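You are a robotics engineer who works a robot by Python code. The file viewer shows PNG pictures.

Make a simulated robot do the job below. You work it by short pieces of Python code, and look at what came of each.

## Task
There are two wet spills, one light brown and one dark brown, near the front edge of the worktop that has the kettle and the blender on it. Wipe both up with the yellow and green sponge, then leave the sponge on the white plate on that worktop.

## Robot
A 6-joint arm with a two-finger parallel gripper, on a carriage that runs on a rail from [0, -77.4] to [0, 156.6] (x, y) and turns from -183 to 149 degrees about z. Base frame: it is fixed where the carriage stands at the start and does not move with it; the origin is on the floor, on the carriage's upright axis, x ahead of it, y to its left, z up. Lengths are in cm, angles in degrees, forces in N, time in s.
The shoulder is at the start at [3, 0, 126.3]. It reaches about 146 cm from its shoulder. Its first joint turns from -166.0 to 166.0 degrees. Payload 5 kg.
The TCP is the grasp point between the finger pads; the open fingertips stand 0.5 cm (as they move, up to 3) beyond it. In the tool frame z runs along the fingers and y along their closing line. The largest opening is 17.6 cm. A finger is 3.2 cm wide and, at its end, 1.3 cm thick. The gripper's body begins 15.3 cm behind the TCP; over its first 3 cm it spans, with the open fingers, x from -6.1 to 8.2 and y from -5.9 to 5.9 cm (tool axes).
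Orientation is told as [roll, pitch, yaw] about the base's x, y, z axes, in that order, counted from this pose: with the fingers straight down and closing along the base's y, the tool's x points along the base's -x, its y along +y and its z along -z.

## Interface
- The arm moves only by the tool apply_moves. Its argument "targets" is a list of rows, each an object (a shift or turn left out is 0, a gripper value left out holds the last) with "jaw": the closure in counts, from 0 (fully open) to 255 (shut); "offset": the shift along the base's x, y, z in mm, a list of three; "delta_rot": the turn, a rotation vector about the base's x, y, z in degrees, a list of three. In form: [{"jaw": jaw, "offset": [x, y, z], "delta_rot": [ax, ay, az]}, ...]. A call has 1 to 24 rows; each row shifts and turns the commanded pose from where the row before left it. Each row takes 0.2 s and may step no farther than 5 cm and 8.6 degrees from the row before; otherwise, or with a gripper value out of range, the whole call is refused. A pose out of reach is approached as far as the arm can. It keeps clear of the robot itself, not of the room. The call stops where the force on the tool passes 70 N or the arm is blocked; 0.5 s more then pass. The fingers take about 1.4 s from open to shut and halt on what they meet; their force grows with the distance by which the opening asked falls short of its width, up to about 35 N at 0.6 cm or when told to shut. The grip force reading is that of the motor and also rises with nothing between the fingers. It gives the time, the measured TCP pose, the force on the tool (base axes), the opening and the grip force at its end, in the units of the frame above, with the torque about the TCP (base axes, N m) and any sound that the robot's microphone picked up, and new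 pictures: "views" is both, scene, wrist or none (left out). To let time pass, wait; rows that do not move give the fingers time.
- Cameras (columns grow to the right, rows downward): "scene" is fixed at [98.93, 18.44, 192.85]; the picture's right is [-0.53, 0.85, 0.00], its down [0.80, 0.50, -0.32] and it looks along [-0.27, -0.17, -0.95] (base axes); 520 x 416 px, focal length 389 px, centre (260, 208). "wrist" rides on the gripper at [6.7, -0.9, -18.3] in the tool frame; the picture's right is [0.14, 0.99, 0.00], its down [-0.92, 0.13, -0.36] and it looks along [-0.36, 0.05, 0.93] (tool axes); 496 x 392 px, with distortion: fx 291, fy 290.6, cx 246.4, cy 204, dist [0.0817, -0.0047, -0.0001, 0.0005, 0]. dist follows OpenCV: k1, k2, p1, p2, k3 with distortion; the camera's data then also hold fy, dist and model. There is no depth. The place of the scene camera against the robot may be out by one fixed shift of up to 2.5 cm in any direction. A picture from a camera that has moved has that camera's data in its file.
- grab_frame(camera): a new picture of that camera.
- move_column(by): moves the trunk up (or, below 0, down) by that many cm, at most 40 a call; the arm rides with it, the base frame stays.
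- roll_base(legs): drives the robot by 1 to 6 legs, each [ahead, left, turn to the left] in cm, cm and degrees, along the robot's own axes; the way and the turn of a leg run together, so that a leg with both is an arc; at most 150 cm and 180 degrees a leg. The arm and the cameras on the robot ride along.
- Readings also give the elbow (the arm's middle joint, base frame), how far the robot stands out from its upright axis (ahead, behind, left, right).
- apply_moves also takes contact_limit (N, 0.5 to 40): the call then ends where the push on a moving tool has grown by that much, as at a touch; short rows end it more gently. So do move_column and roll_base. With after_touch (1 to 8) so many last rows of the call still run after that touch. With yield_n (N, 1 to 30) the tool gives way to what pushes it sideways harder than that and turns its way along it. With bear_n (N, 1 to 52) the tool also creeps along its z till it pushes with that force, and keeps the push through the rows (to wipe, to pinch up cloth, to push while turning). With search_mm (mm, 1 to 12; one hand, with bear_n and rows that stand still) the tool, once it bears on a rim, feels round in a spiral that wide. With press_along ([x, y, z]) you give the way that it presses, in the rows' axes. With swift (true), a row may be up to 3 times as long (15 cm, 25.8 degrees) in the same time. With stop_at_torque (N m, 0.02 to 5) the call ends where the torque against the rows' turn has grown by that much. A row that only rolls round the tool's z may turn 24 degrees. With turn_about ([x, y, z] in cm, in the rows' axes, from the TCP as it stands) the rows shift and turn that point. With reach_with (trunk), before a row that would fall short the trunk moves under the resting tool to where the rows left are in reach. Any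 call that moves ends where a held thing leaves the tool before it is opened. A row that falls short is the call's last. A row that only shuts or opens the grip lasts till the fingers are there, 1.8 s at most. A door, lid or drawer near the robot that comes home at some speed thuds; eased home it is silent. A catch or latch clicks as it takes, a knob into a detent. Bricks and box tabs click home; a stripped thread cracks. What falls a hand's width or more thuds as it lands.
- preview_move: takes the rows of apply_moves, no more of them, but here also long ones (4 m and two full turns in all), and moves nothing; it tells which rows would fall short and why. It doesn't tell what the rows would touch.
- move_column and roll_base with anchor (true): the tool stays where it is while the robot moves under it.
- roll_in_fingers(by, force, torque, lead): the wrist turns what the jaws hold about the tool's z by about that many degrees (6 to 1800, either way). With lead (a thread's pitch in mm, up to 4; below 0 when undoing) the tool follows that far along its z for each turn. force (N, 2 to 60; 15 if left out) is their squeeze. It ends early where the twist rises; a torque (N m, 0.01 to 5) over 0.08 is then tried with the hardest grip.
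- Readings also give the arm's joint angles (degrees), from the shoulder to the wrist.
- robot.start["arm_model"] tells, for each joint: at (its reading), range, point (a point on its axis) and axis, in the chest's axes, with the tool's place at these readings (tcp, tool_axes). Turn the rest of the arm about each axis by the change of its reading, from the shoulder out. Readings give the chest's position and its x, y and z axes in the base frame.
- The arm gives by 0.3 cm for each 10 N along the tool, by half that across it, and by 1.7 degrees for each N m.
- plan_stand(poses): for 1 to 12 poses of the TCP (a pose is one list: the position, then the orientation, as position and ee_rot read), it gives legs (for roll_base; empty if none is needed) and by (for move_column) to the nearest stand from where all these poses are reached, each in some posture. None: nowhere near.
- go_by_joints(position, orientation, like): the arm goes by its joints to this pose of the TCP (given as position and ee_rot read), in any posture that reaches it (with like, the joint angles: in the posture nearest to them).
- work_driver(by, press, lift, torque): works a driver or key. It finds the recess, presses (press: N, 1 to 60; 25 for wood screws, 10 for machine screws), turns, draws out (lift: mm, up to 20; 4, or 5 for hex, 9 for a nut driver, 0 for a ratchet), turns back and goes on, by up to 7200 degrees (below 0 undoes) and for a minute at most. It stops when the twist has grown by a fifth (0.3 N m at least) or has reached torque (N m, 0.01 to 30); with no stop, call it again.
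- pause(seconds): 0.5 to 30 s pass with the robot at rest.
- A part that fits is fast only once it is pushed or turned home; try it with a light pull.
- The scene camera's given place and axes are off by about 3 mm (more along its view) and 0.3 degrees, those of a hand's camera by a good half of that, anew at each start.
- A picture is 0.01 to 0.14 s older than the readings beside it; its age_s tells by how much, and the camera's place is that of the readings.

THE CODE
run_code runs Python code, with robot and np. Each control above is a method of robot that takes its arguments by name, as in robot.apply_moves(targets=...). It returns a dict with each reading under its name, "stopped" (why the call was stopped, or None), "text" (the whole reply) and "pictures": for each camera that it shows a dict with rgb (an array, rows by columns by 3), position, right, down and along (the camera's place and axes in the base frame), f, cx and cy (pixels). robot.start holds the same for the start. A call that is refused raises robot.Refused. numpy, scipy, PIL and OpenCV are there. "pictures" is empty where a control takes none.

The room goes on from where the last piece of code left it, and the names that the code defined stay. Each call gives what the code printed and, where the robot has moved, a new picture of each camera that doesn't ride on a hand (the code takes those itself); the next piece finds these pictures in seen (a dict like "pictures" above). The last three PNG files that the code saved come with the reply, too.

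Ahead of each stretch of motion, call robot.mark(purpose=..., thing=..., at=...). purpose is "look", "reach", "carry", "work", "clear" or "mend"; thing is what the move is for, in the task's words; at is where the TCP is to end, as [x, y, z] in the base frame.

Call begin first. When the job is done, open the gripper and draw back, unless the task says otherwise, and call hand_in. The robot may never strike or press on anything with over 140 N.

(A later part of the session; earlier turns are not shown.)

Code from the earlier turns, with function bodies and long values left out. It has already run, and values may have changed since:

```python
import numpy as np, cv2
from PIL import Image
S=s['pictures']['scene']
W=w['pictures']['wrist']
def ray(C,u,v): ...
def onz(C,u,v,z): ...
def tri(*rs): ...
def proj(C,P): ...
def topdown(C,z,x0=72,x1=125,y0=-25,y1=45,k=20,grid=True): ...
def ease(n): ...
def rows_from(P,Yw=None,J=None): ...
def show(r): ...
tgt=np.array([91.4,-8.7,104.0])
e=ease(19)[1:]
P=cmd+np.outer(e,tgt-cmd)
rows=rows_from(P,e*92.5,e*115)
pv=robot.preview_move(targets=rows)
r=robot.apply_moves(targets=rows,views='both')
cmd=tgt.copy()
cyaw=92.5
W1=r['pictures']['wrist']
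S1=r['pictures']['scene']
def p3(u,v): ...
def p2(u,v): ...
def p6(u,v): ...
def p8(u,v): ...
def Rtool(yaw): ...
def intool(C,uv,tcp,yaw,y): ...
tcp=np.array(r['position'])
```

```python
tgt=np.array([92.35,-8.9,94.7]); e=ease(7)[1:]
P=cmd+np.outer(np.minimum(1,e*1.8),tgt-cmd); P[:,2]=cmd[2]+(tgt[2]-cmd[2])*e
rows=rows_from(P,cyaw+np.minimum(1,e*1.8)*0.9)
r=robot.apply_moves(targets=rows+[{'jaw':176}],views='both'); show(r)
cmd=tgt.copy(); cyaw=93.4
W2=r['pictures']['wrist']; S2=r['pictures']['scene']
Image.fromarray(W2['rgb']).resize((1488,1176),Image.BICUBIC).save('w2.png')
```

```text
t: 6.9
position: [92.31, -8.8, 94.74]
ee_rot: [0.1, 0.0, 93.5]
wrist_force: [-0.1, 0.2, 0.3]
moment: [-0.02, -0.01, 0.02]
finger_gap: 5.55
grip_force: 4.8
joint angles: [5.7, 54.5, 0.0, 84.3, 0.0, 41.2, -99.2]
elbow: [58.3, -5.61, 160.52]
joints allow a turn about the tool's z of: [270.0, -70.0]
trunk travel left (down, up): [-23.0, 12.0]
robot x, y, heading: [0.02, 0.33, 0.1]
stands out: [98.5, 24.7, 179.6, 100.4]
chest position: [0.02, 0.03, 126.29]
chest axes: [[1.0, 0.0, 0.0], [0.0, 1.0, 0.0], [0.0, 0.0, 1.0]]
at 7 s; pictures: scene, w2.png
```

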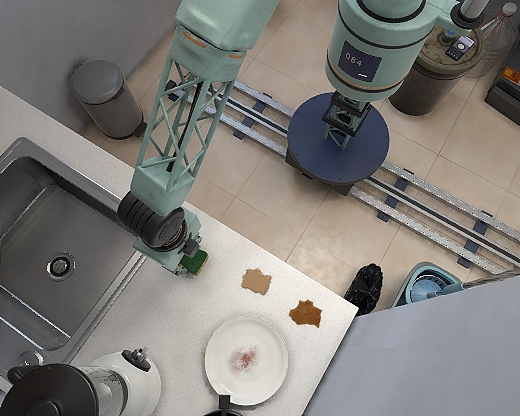

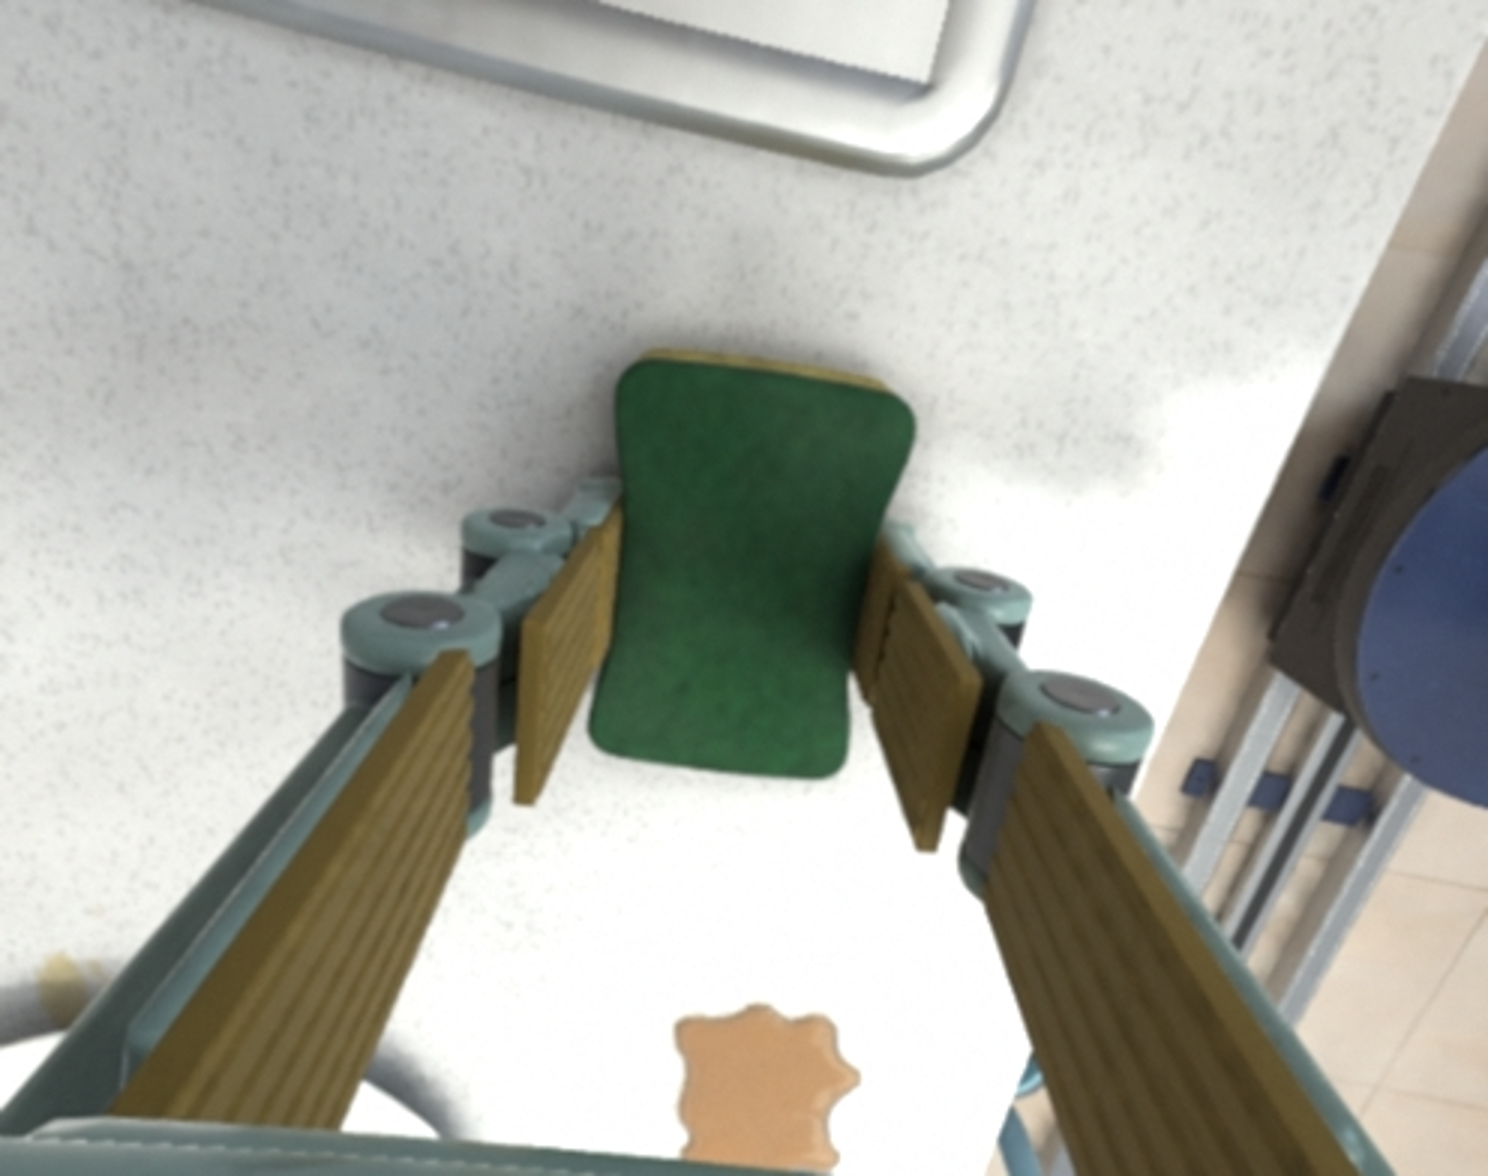

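```python
r=robot.apply_moves(targets=[{'jaw':194}],views='both'); show(r)
W3=r['pictures']['wrist']
for a,b in [((679,838),(678,1021)),((819,883),(860,1077)),((793,834),(831,1018)),((741,824),(761,1004))]:
    print('W1,W2',tri(ray(W1,*p3(*a)),ray(W2,*p3(*b))))
ZT=90.9
d=[]
for a,b in [((610,460),(679,838)),((745,508),(686,955)),((790,396),(803,955)),((708,351),(819,883)),((642,357),(793,834)),((1008,538),(751,1140)),((958,545),(734,1110))]:
    d.append(onz(W1,*p3(*b),ZT)-onz(S,*p6(*a),ZT))
print(np.array(d)); dS=np.mean(d,0)
def fix(C): C=dict(C); C['position']=C['position']+dS; return C
Image.fromarray(topdown(fix(S),ZT,77,102,-2,40,35)).save('td.png')
Image.fromarray(W3['rgb']).resize((992,784),Image.BICUBIC).save('w3.png')
# plate rim
for z in (92,92.5,93,93.5):
    print(z,'W1 front',onz(W1,*p3(549,1040),z),onz(W1,*p3(340,836),z),'S',onz(fix(S),*p6(778,672),z),onz(fix(S),*p6(425,762),z))
```

```text
t: 7.7
position: [92.31, -8.8, 94.73]
ee_rot: [0.1, 0.0, 93.5]
wrist_force: [0.3, 0.5, 1.8]
mean force: [-0.08, -0.14, 1.24]
moment: [-0.01, -0.01, 0.01]
finger_gap: 4.12
grip_force: 9.5
joint angles: [5.7, 54.5, 0.0, 84.3, 0.0, 41.2, -99.2]
elbow: [58.3, -5.61, 160.52]
joints allow a turn about the tool's z of: [270.0, -70.0]
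trunk travel left (down, up): [-23.0, 12.0]
robot x, y, heading: [0.02, 0.33, 0.1]
stands out: [98.5, 24.7, 179.6, 100.4]
chest position: [0.01, 0.03, 126.29]
chest axes: [[1.0, 0.0, 0.0001], [0.0, 1.0, 0.0], [-0.0001, 0.0, 1.0]]
W1,W2 (array([91.17,  6.89, 91.27]), [np.float64(0.009349715933095139), np.float64(0.009349715933085131)])
W1,W2 (array([84.86,  8.13, 91.13]), [np.float64(0.004170225630585277), np.float64(0.004170225630607783)])
W1,W2 (array([86.47,  5.74, 91.35]), [np.float64(0.047007742632039815), np.float64(0.04700774263206069)])
W1,W2 (array([88.7 ,  5.79, 91.18]), [np.float64(0.014450026372402782), np.float64(0.01445002637242891)])
[[ 0.85 -0.18  0.  ]
 [ 0.89 -0.17  0.  ]
 [ 0.86 -0.27  0.  ]
 [ 0.75 -0.11  0.  ]
 [ 0.61 -0.03  0.  ]
 [ 0.84 -0.07  0.  ]
 [ 0.61 -0.12  0.  ]]
92 W1 front [95.18 17.84 92.  ] [104.62   8.6   92.  ] S [94.78 17.95 92.  ] [105.47   7.52  92.  ]
92.5 W1 front [95.14 17.29 92.5 ] [104.43   8.2   92.5 ] S [94.81 17.96 92.5 ] [105.44   7.57  92.5 ]
93 W1 front [95.1  16.74 93.  ] [104.23   7.81  93.  ] S [94.83 17.96 93.  ] [105.41   7.63  93.  ]
93.5 W1 front [95.06 16.19 93.5 ] [104.04   7.41  93.5 ] S [94.86 17.96 93.5 ] [105.38   7.68  93.5 ]
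at 8 s; pictures: scene, td.png, w3.png
```

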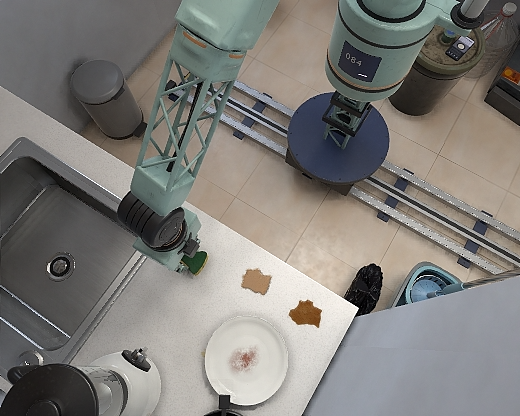

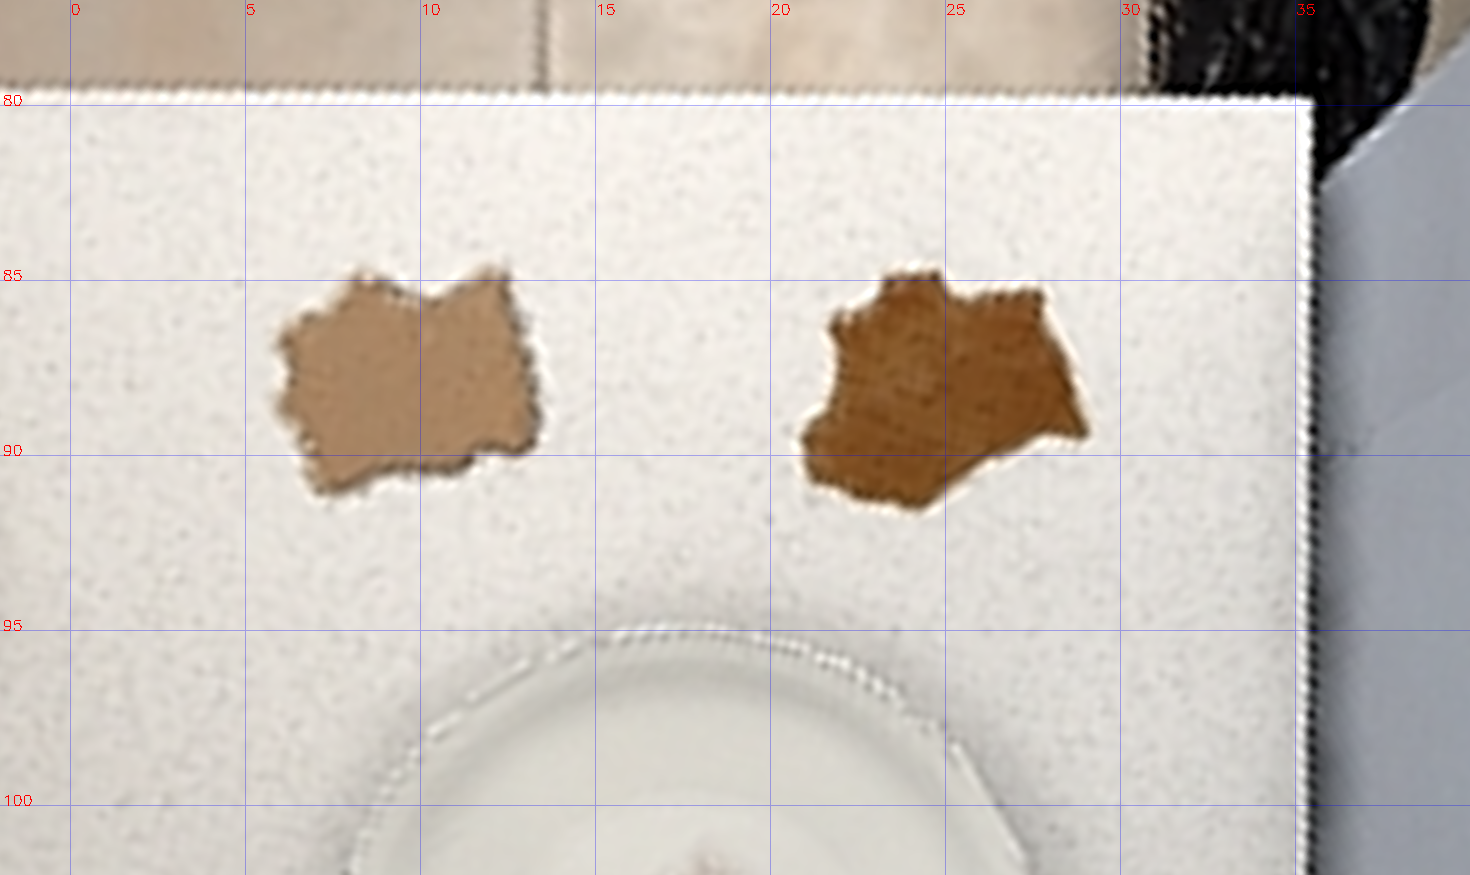

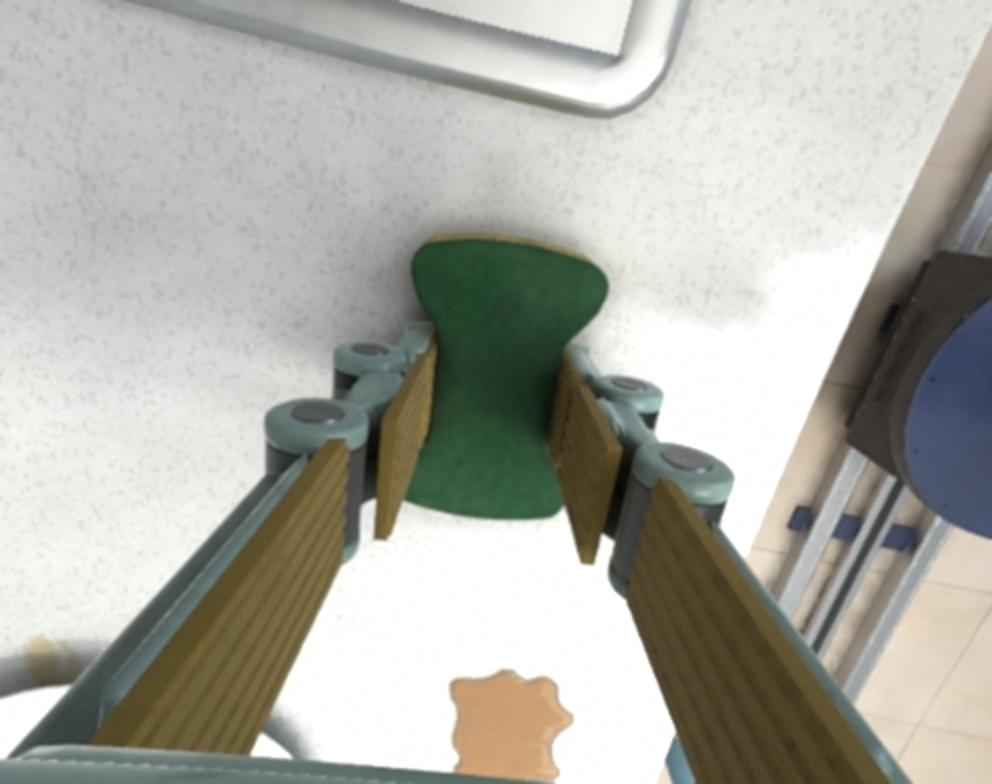

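```python
robot.mark(purpose='carry',thing='yellow and green sponge',at=[86.8,0.5,94.7])
tgt=np.array([86.8,0.4,94.7]); e=ease(8)[1:]; t=np.arange(1,9)/8
P=cmd+np.outer(e,tgt-cmd); P[:,2]+=1.8*np.sin(np.pi*t)
r=robot.apply_moves(targets=rows_from(P,cyaw+(89.9-cyaw)*e)); print(r['position'],r['wrist_force'],r['stopped'],r['finger_gap'],r['grip_force'])
cmd=tgt.copy(); cyaw=89.9
if r['stopped'] is None and r['grip_force']>7:
    robot.mark(purpose='work',thing='light brown spill',at=[86.8,15,94.5])
    r=robot.apply_moves(targets=[{'offset':[0,v,0]} for v in [2,4,6,8]+[9]*13+[6,3]],bear_n=5,views='both'); show(r)
    W4=r['pictures']['wrist']; S4=r['pictures']['scene']
    Image.fromarray(W4['rgb']).resize((1488,1176),Image.BICUBIC).save('w4.png')
    Image.fromarray(S4['rgb']).resize((1560,1248),Image.BICUBIC).save('s4.png')
```

```text
[86.72, 0.4, 94.74] [0.4, -0.9, 2.2] None 4.12 9.6
t: 14.1
position: [86.72, 14.89, 94.48]
ee_rot: [0.3, 0.2, 89.7]
wrist_force: [-1.5, -3.5, 5.6]
moment: [-0.12, 0.06, 0.04]
finger_gap: 4.12
grip_force: 9.3
joint angles: [-10.1, 51.8, 0.0, 91.9, -0.2, 36.7, -79.4]
elbow: [55.97, 9.35, 162.95]
joints allow a turn about the tool's z of: [250.0, -90.0]
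trunk travel left (down, up): [-23.0, 12.0]
robot x, y, heading: [0.02, 0.33, 0.1]
stands out: [93.4, 24.7, 179.6, 100.4]
chest position: [0.0, 0.02, 126.29]
chest axes: [[1.0, -0.0001, 0.0002], [0.0001, 1.0, 0.0001], [-0.0002, -0.0001, 1.0]]
at 14 s; pictures: scene, w4.png, s4.png
```

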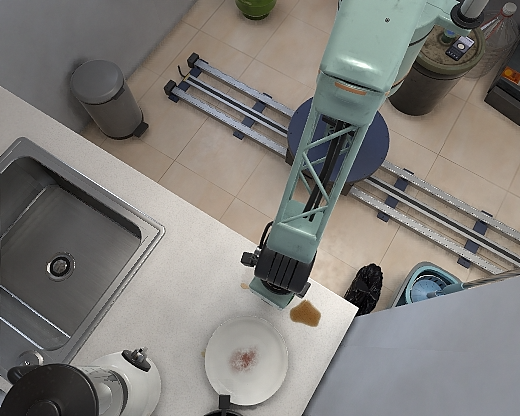

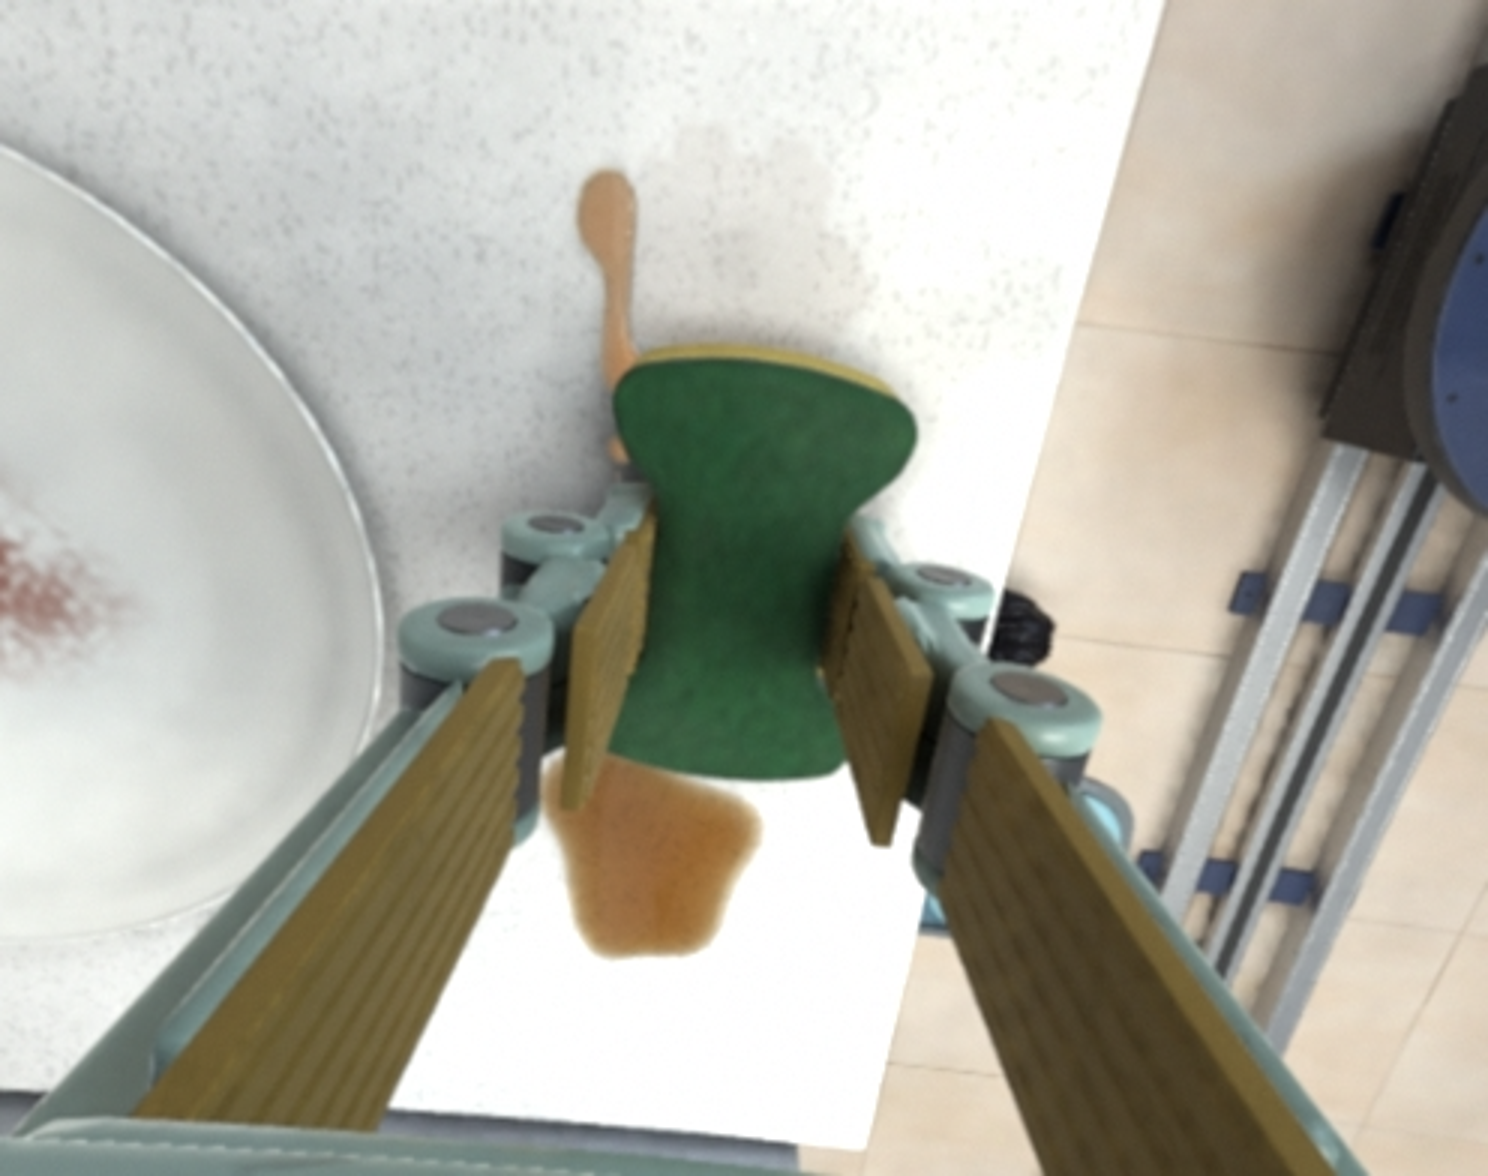

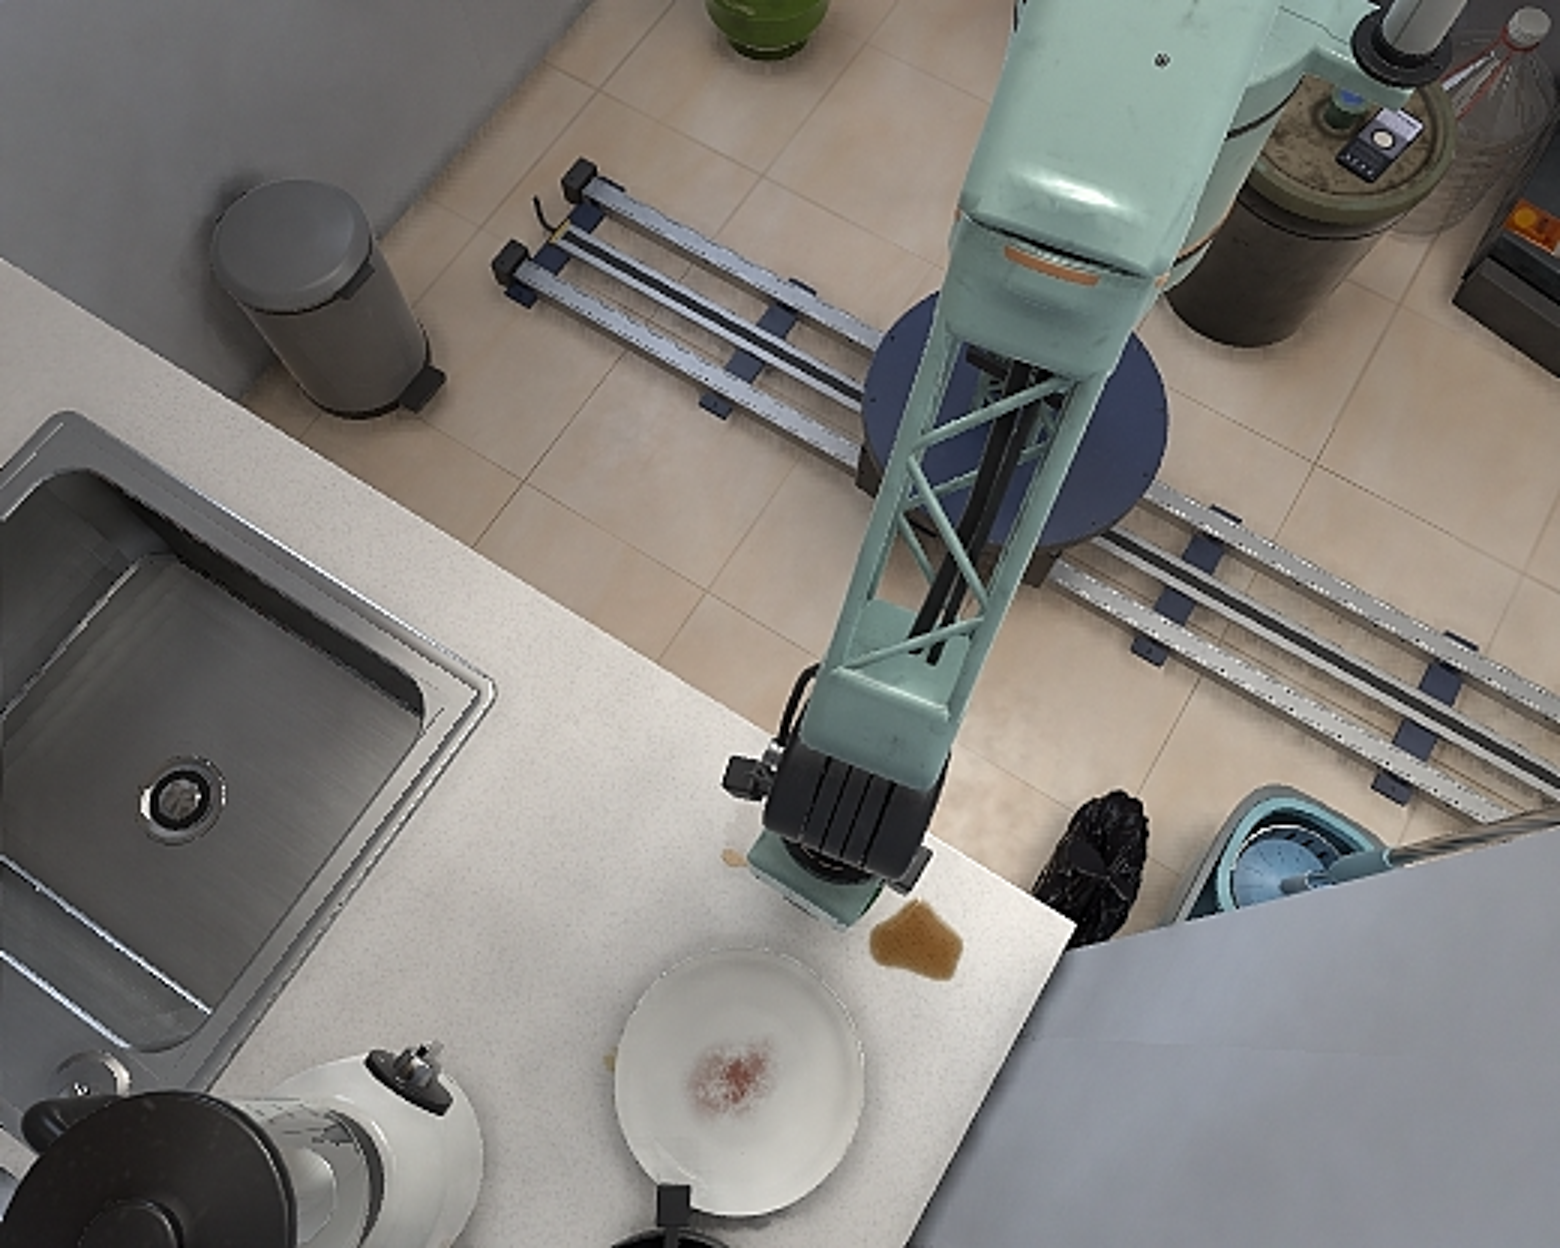

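```python
F4=fix(S4);F1=fix(S1)
# box on the hand's +y side: triangulate in tool-relative terms
t1=np.array([91.52,-8.72,103.89]);t4=np.array(r['position'])
for z in (112,116,120,124): print(z,'box',onz(F4,*p3(932,852),z)-t4,onz(F4,*p3(908,893),z)-t4, onz(F1,*p3(586,693),z+9.4)-t1,onz(F1,*p3(560,735),z+9.4)-t1)
print('wrist',onz(F4,*p3(950,760),128)-t4,onz(F4,*p3(900,876),128)-t4,onz(F4,*p3(925,830),131)-t4)
print('wall',onz(W4,*p3(400,1108),ZT),onz(W4,*p3(800,1143),ZT),onz(W4,*p3(866,1150),ZT))
Image.fromarray(topdown(W4,ZT,77,102,-2,40,35)).save('td.png')
Image.fromarray(topdown(F4,ZT,77,102,-2,40,35)).save('td1.png')
```

```text
112 box [-1.83  6.39 17.52] [ 1.43  6.37 17.52] [-1.99  6.11 17.51] [ 1.1   6.29 17.51]
116 box [-1.1   6.24 21.52] [ 2.    6.22 21.52] [-1.42  7.28 21.51] [ 1.5   7.45 21.51]
120 box [-0.37  6.1  25.52] [ 2.57  6.08 25.52] [-0.85  8.45 25.51] [ 1.9   8.61 25.51]
124 box [ 0.37  5.95 29.52] [ 3.14  5.93 29.52] [-0.28  9.62 29.51] [ 2.29  9.77 29.51]
wrist [-3.92  4.12 33.52] [ 3.16  4.96 33.52] [ 0.84  4.81 36.52]
wall [95.31 35.3  90.9 ] [81.96 35.4  90.9 ] [79.69 35.4  90.9 ]
at 14 s; pictures: td.png, td1.png
```

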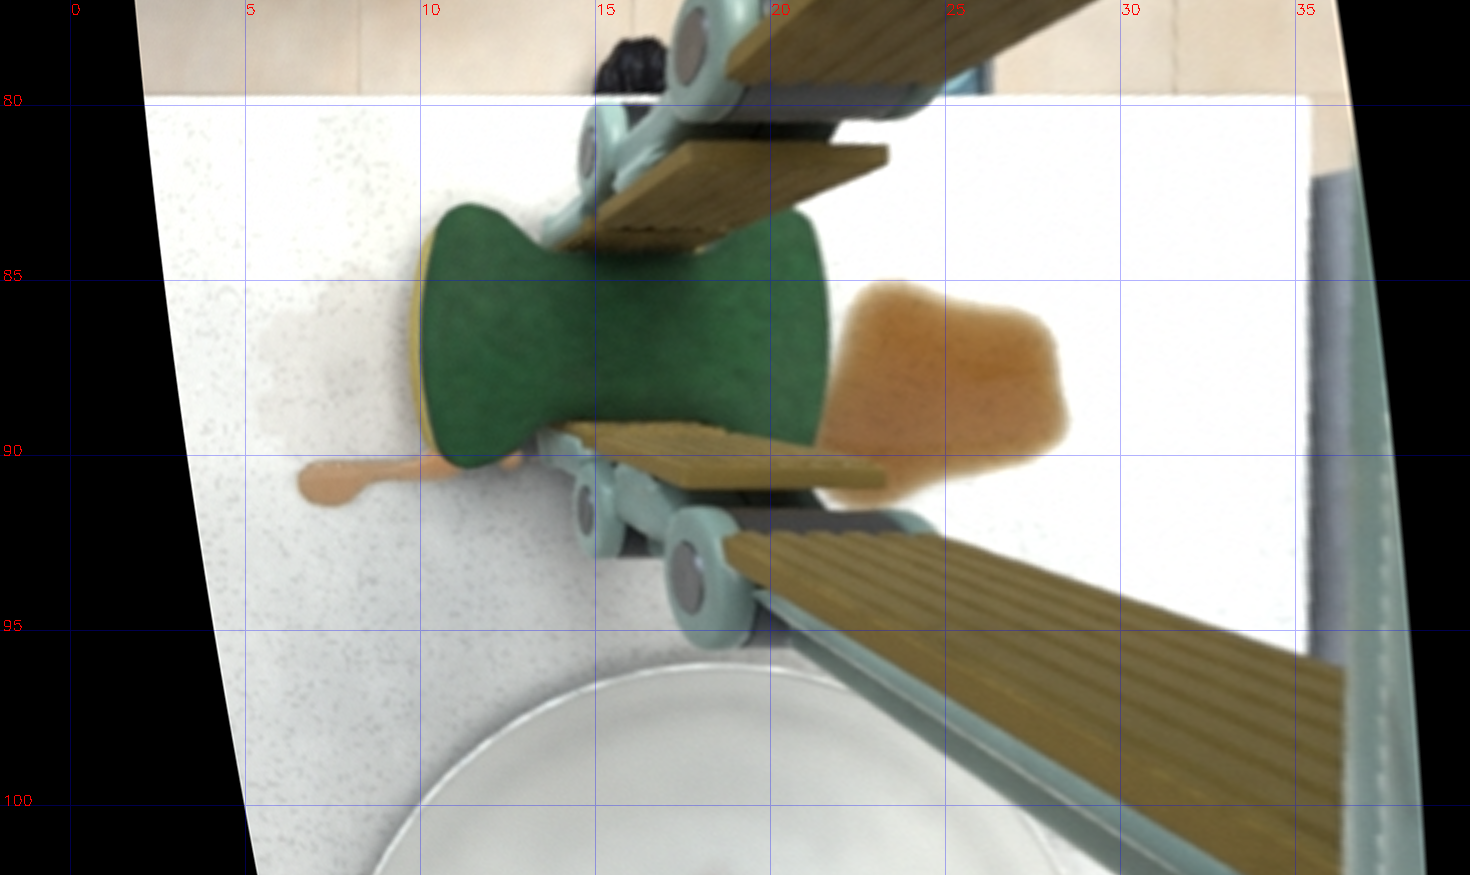

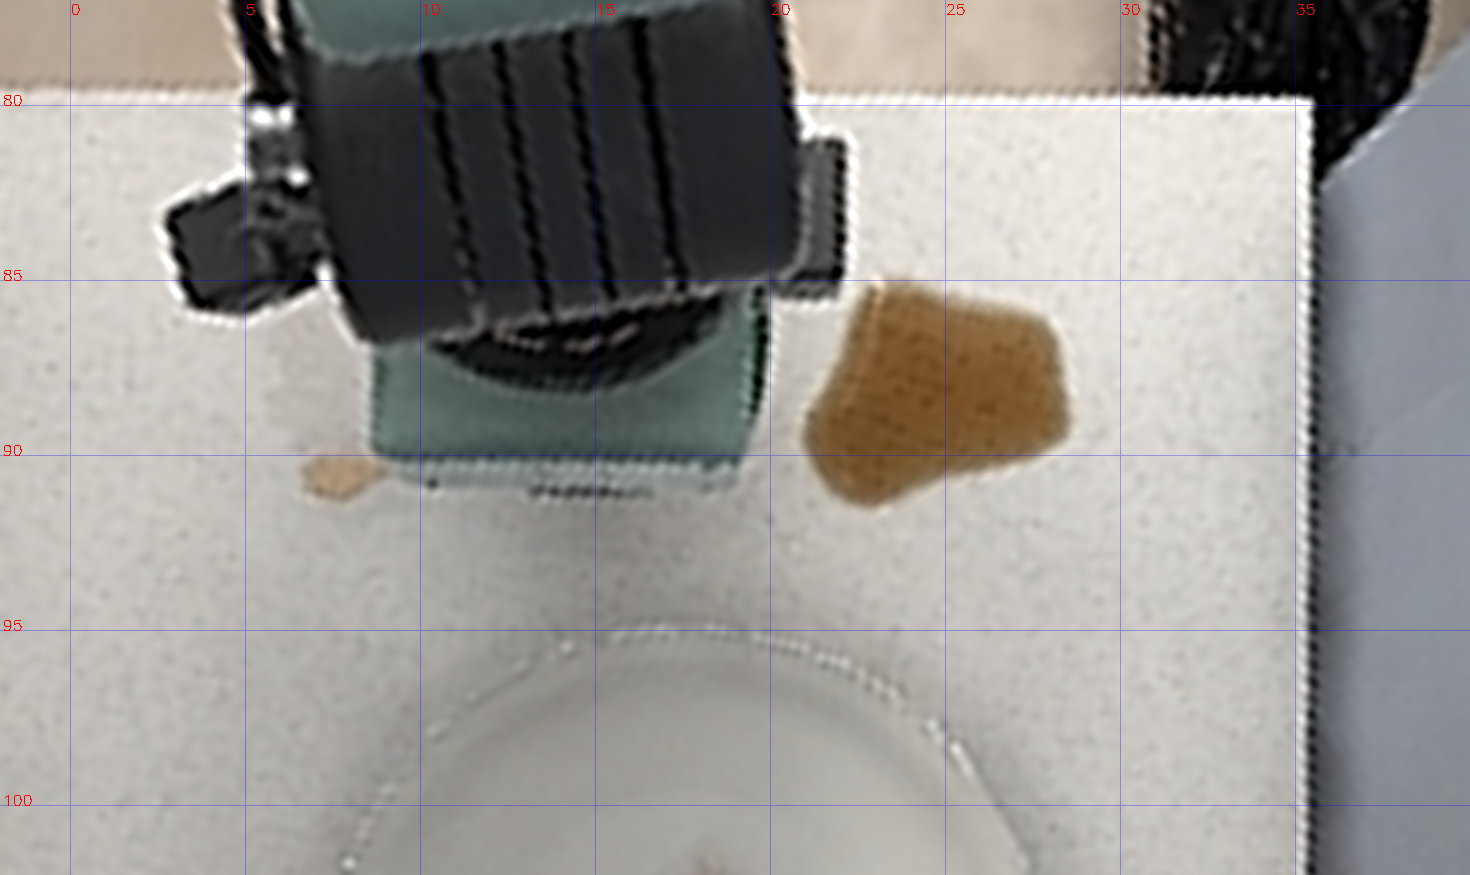

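```python
def resample(pts,n,ramp=3):
    pts=np.array(pts,float); s=np.r_[0,np.cumsum(np.linalg.norm(np.diff(pts,axis=0),axis=1))]
    w=np.minimum(1,np.minimum(np.arange(1,n+1),np.arange(n,0,-1))/ramp); q=np.r_[0,np.cumsum(w)]/w.sum()*s[-1]
    return np.stack([np.interp(q,s,pts[:,k]) for k in range(pts.shape[1])],-1)
def wiperows(pts,n,ramp=3):
    Q=resample(pts,n,ramp); return [{'offset':[float(a*10),float(b*10),0]} for a,b in np.diff(Q,axis=0)]
a=np.linspace(0,np.pi/2,6)
robot.mark(purpose='work',thing='dark brown spill',at=[88.2,27.3,94.5])
pts=[(86.8,15.0)]+list(zip(88.25-1.45*np.cos(a),25.85+1.45*np.sin(a)))
r=robot.apply_moves(targets=wiperows(pts,17,2),bear_n=5); print(r['position'],r['ee_rot'],r['wrist_force'],r['stopped'],r['grip_force'])
if r['stopped'] is None and r['position'][2]>94.0:
    robot.mark(purpose='work',thing='dark brown and light brown spills',at=[89.7,3.5,94.5])
    pts=list(zip(88.25+1.45*np.sin(a),25.85+1.45*np.cos(a)))+[(89.7,3.5)]
    r=robot.apply_moves(targets=wiperows(pts,24,2),bear_n=5,views='both'); show(r)
    W5=r['pictures']['wrist']; S5=r['pictures']['scene']
    Image.fromarray(W5['rgb']).resize((1488,1176),Image.BICUBIC).save('w5.png')
    Image.fromarray(topdown(fix(S5),ZT,77,102,-2,40,35)).save('td1.png')
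```

```text
[88.11, 27.26, 94.37] [0.8, 0.2, 89.9] [-3.3, -1.1, 5.4] None 10.2
t: 23.0
position: [89.58, 3.61, 94.43]
ee_rot: [0.3, -0.3, 89.7]
wrist_force: [-0.8, 2.9, 4.9]
moment: [0.1, 0.0, 0.0]
finger_gap: 4.12
grip_force: 9.1
joint angles: [-2.3, 52.8, 0.0, 89.3, 0.6, 38.2, -87.9]
elbow: [57.2, 1.98, 162.05]
joints allow a turn about the tool's z of: [260.0, -80.0]
trunk travel left (down, up): [-23.0, 12.0]
robot x, y, heading: [0.02, 0.33, 0.1]
stands out: [95.7, 24.7, 179.6, 100.4]
chest position: [0.0, 0.03, 126.29]
chest axes: [[1.0, 0.0001, 0.0002], [-0.0001, 1.0, 0.0], [-0.0002, 0.0, 1.0]]
at 23 s; pictures: scene, w5.png, td1.png
```

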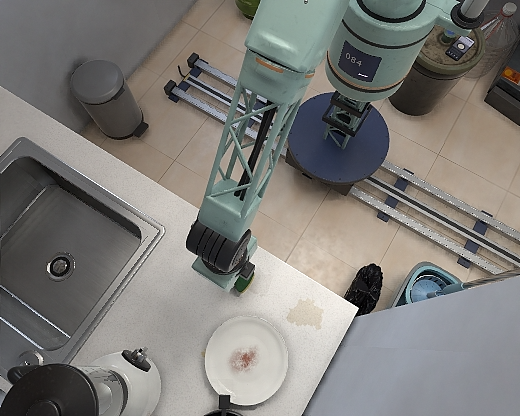

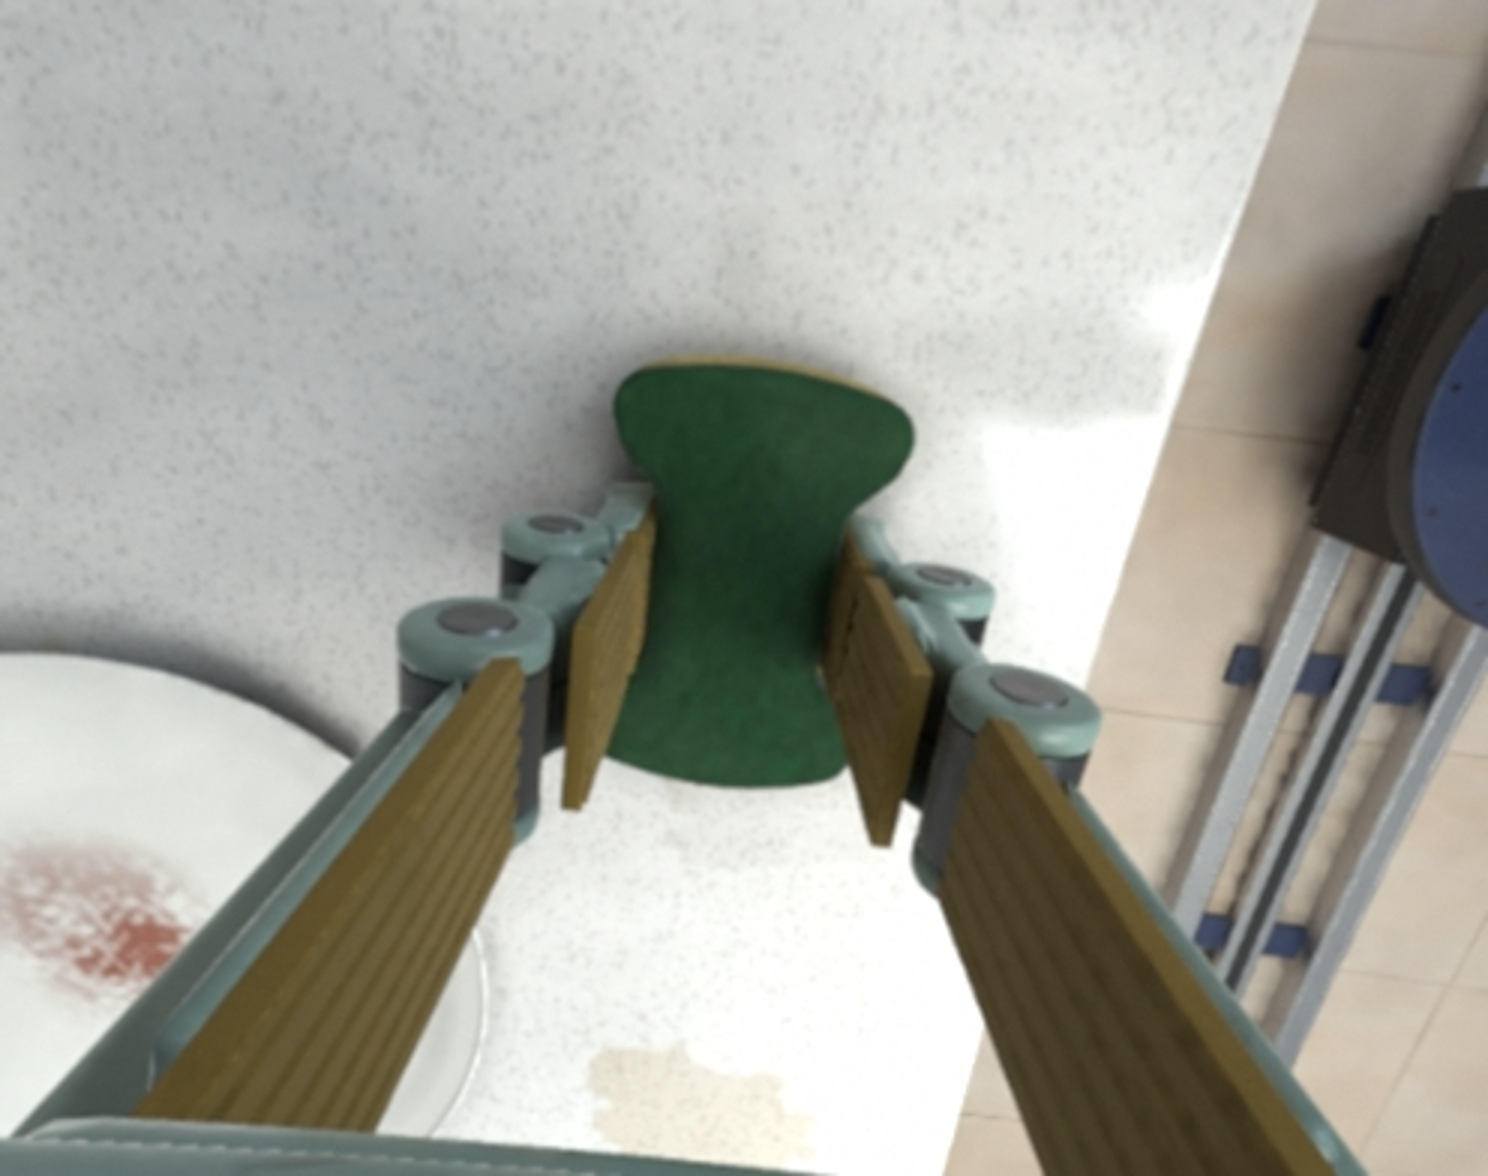

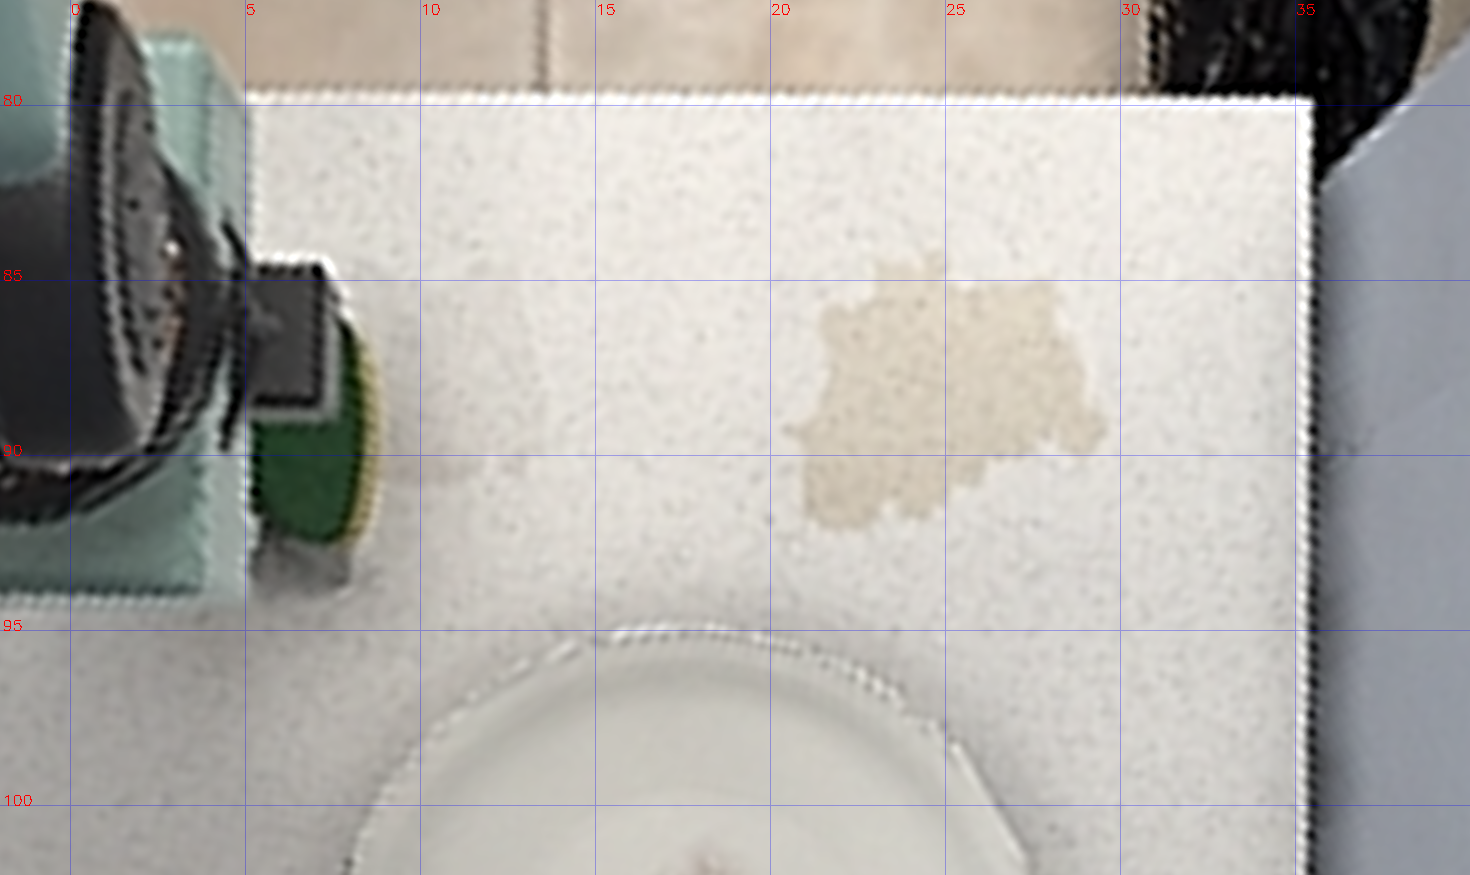

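```python
def avg(cam,n=4):
    fs=[robot.grab_frame(camera=cam)['pictures'][cam] for _ in range(n)]
    C=dict(fs[0]); C['rgb']=np.mean([f['rgb'].astype(np.float32) for f in fs],0).astype(np.float32); return C
def tint(C,k=20):
    im=topdown(C,ZT,78,98,0,36,k,False).astype(np.float32); im=cv2.GaussianBlur(im,(0,0),3)
    return (im[...,0]-im[...,2])/(im[...,0]+1), im
def tview(C,name,hi=.16):
    t,im=tint(C); b=np.median(t[60:100,300:400])
    v=cv2.applyColorMap(np.clip((t-b+.01)/hi*255,0,255).astype(np.uint8),cv2.COLORMAP_TURBO)[...,::-1]
    g=np.clip((im-170)*3.2,0,255).astype(np.uint8)
    Image.fromarray(np.vstack([v,g])).resize((1080,1200)).save(name)
    f=lambda x,y:round(float(t[int((x-78)*20)-8:int((x-78)*20)+8,int(y*20)-8:int(y*20)+8].mean()-b),3)
    print([((x,y),f(x,y)) for x,y in [(85.7,24),(88,23),(88,27),(91,22.5),(88,18),(86,11),(88,11),(90,10),(88,7.5),(90.7,7.5)]])
A5=fix(avg('scene')); tview(fix(S5),'t0.png'); tview(A5,'t1.png')
```

```text
[((85.7, 24), 0.07), ((88, 23), 0.068), ((88, 27), 0.068), ((91, 22.5), 0.08), ((88, 18), 0.004), ((86, 11), 0.01), ((88, 11), 0.013), ((90, 10), 0.032), ((88, 7.5), -0.032), ((90.7, 7.5), -0.108)]
[((85.7, 24), 0.068), ((88, 23), 0.067), ((88, 27), 0.07), ((91, 22.5), 0.079), ((88, 18), -0.001), ((86, 11), 0.008), ((88, 11), 0.009), ((90, 10), 0.028), ((88, 7.5), -0.031), ((90.7, 7.5), -0.098)]
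at 23 s; pictures: t0.png, t1.png
```

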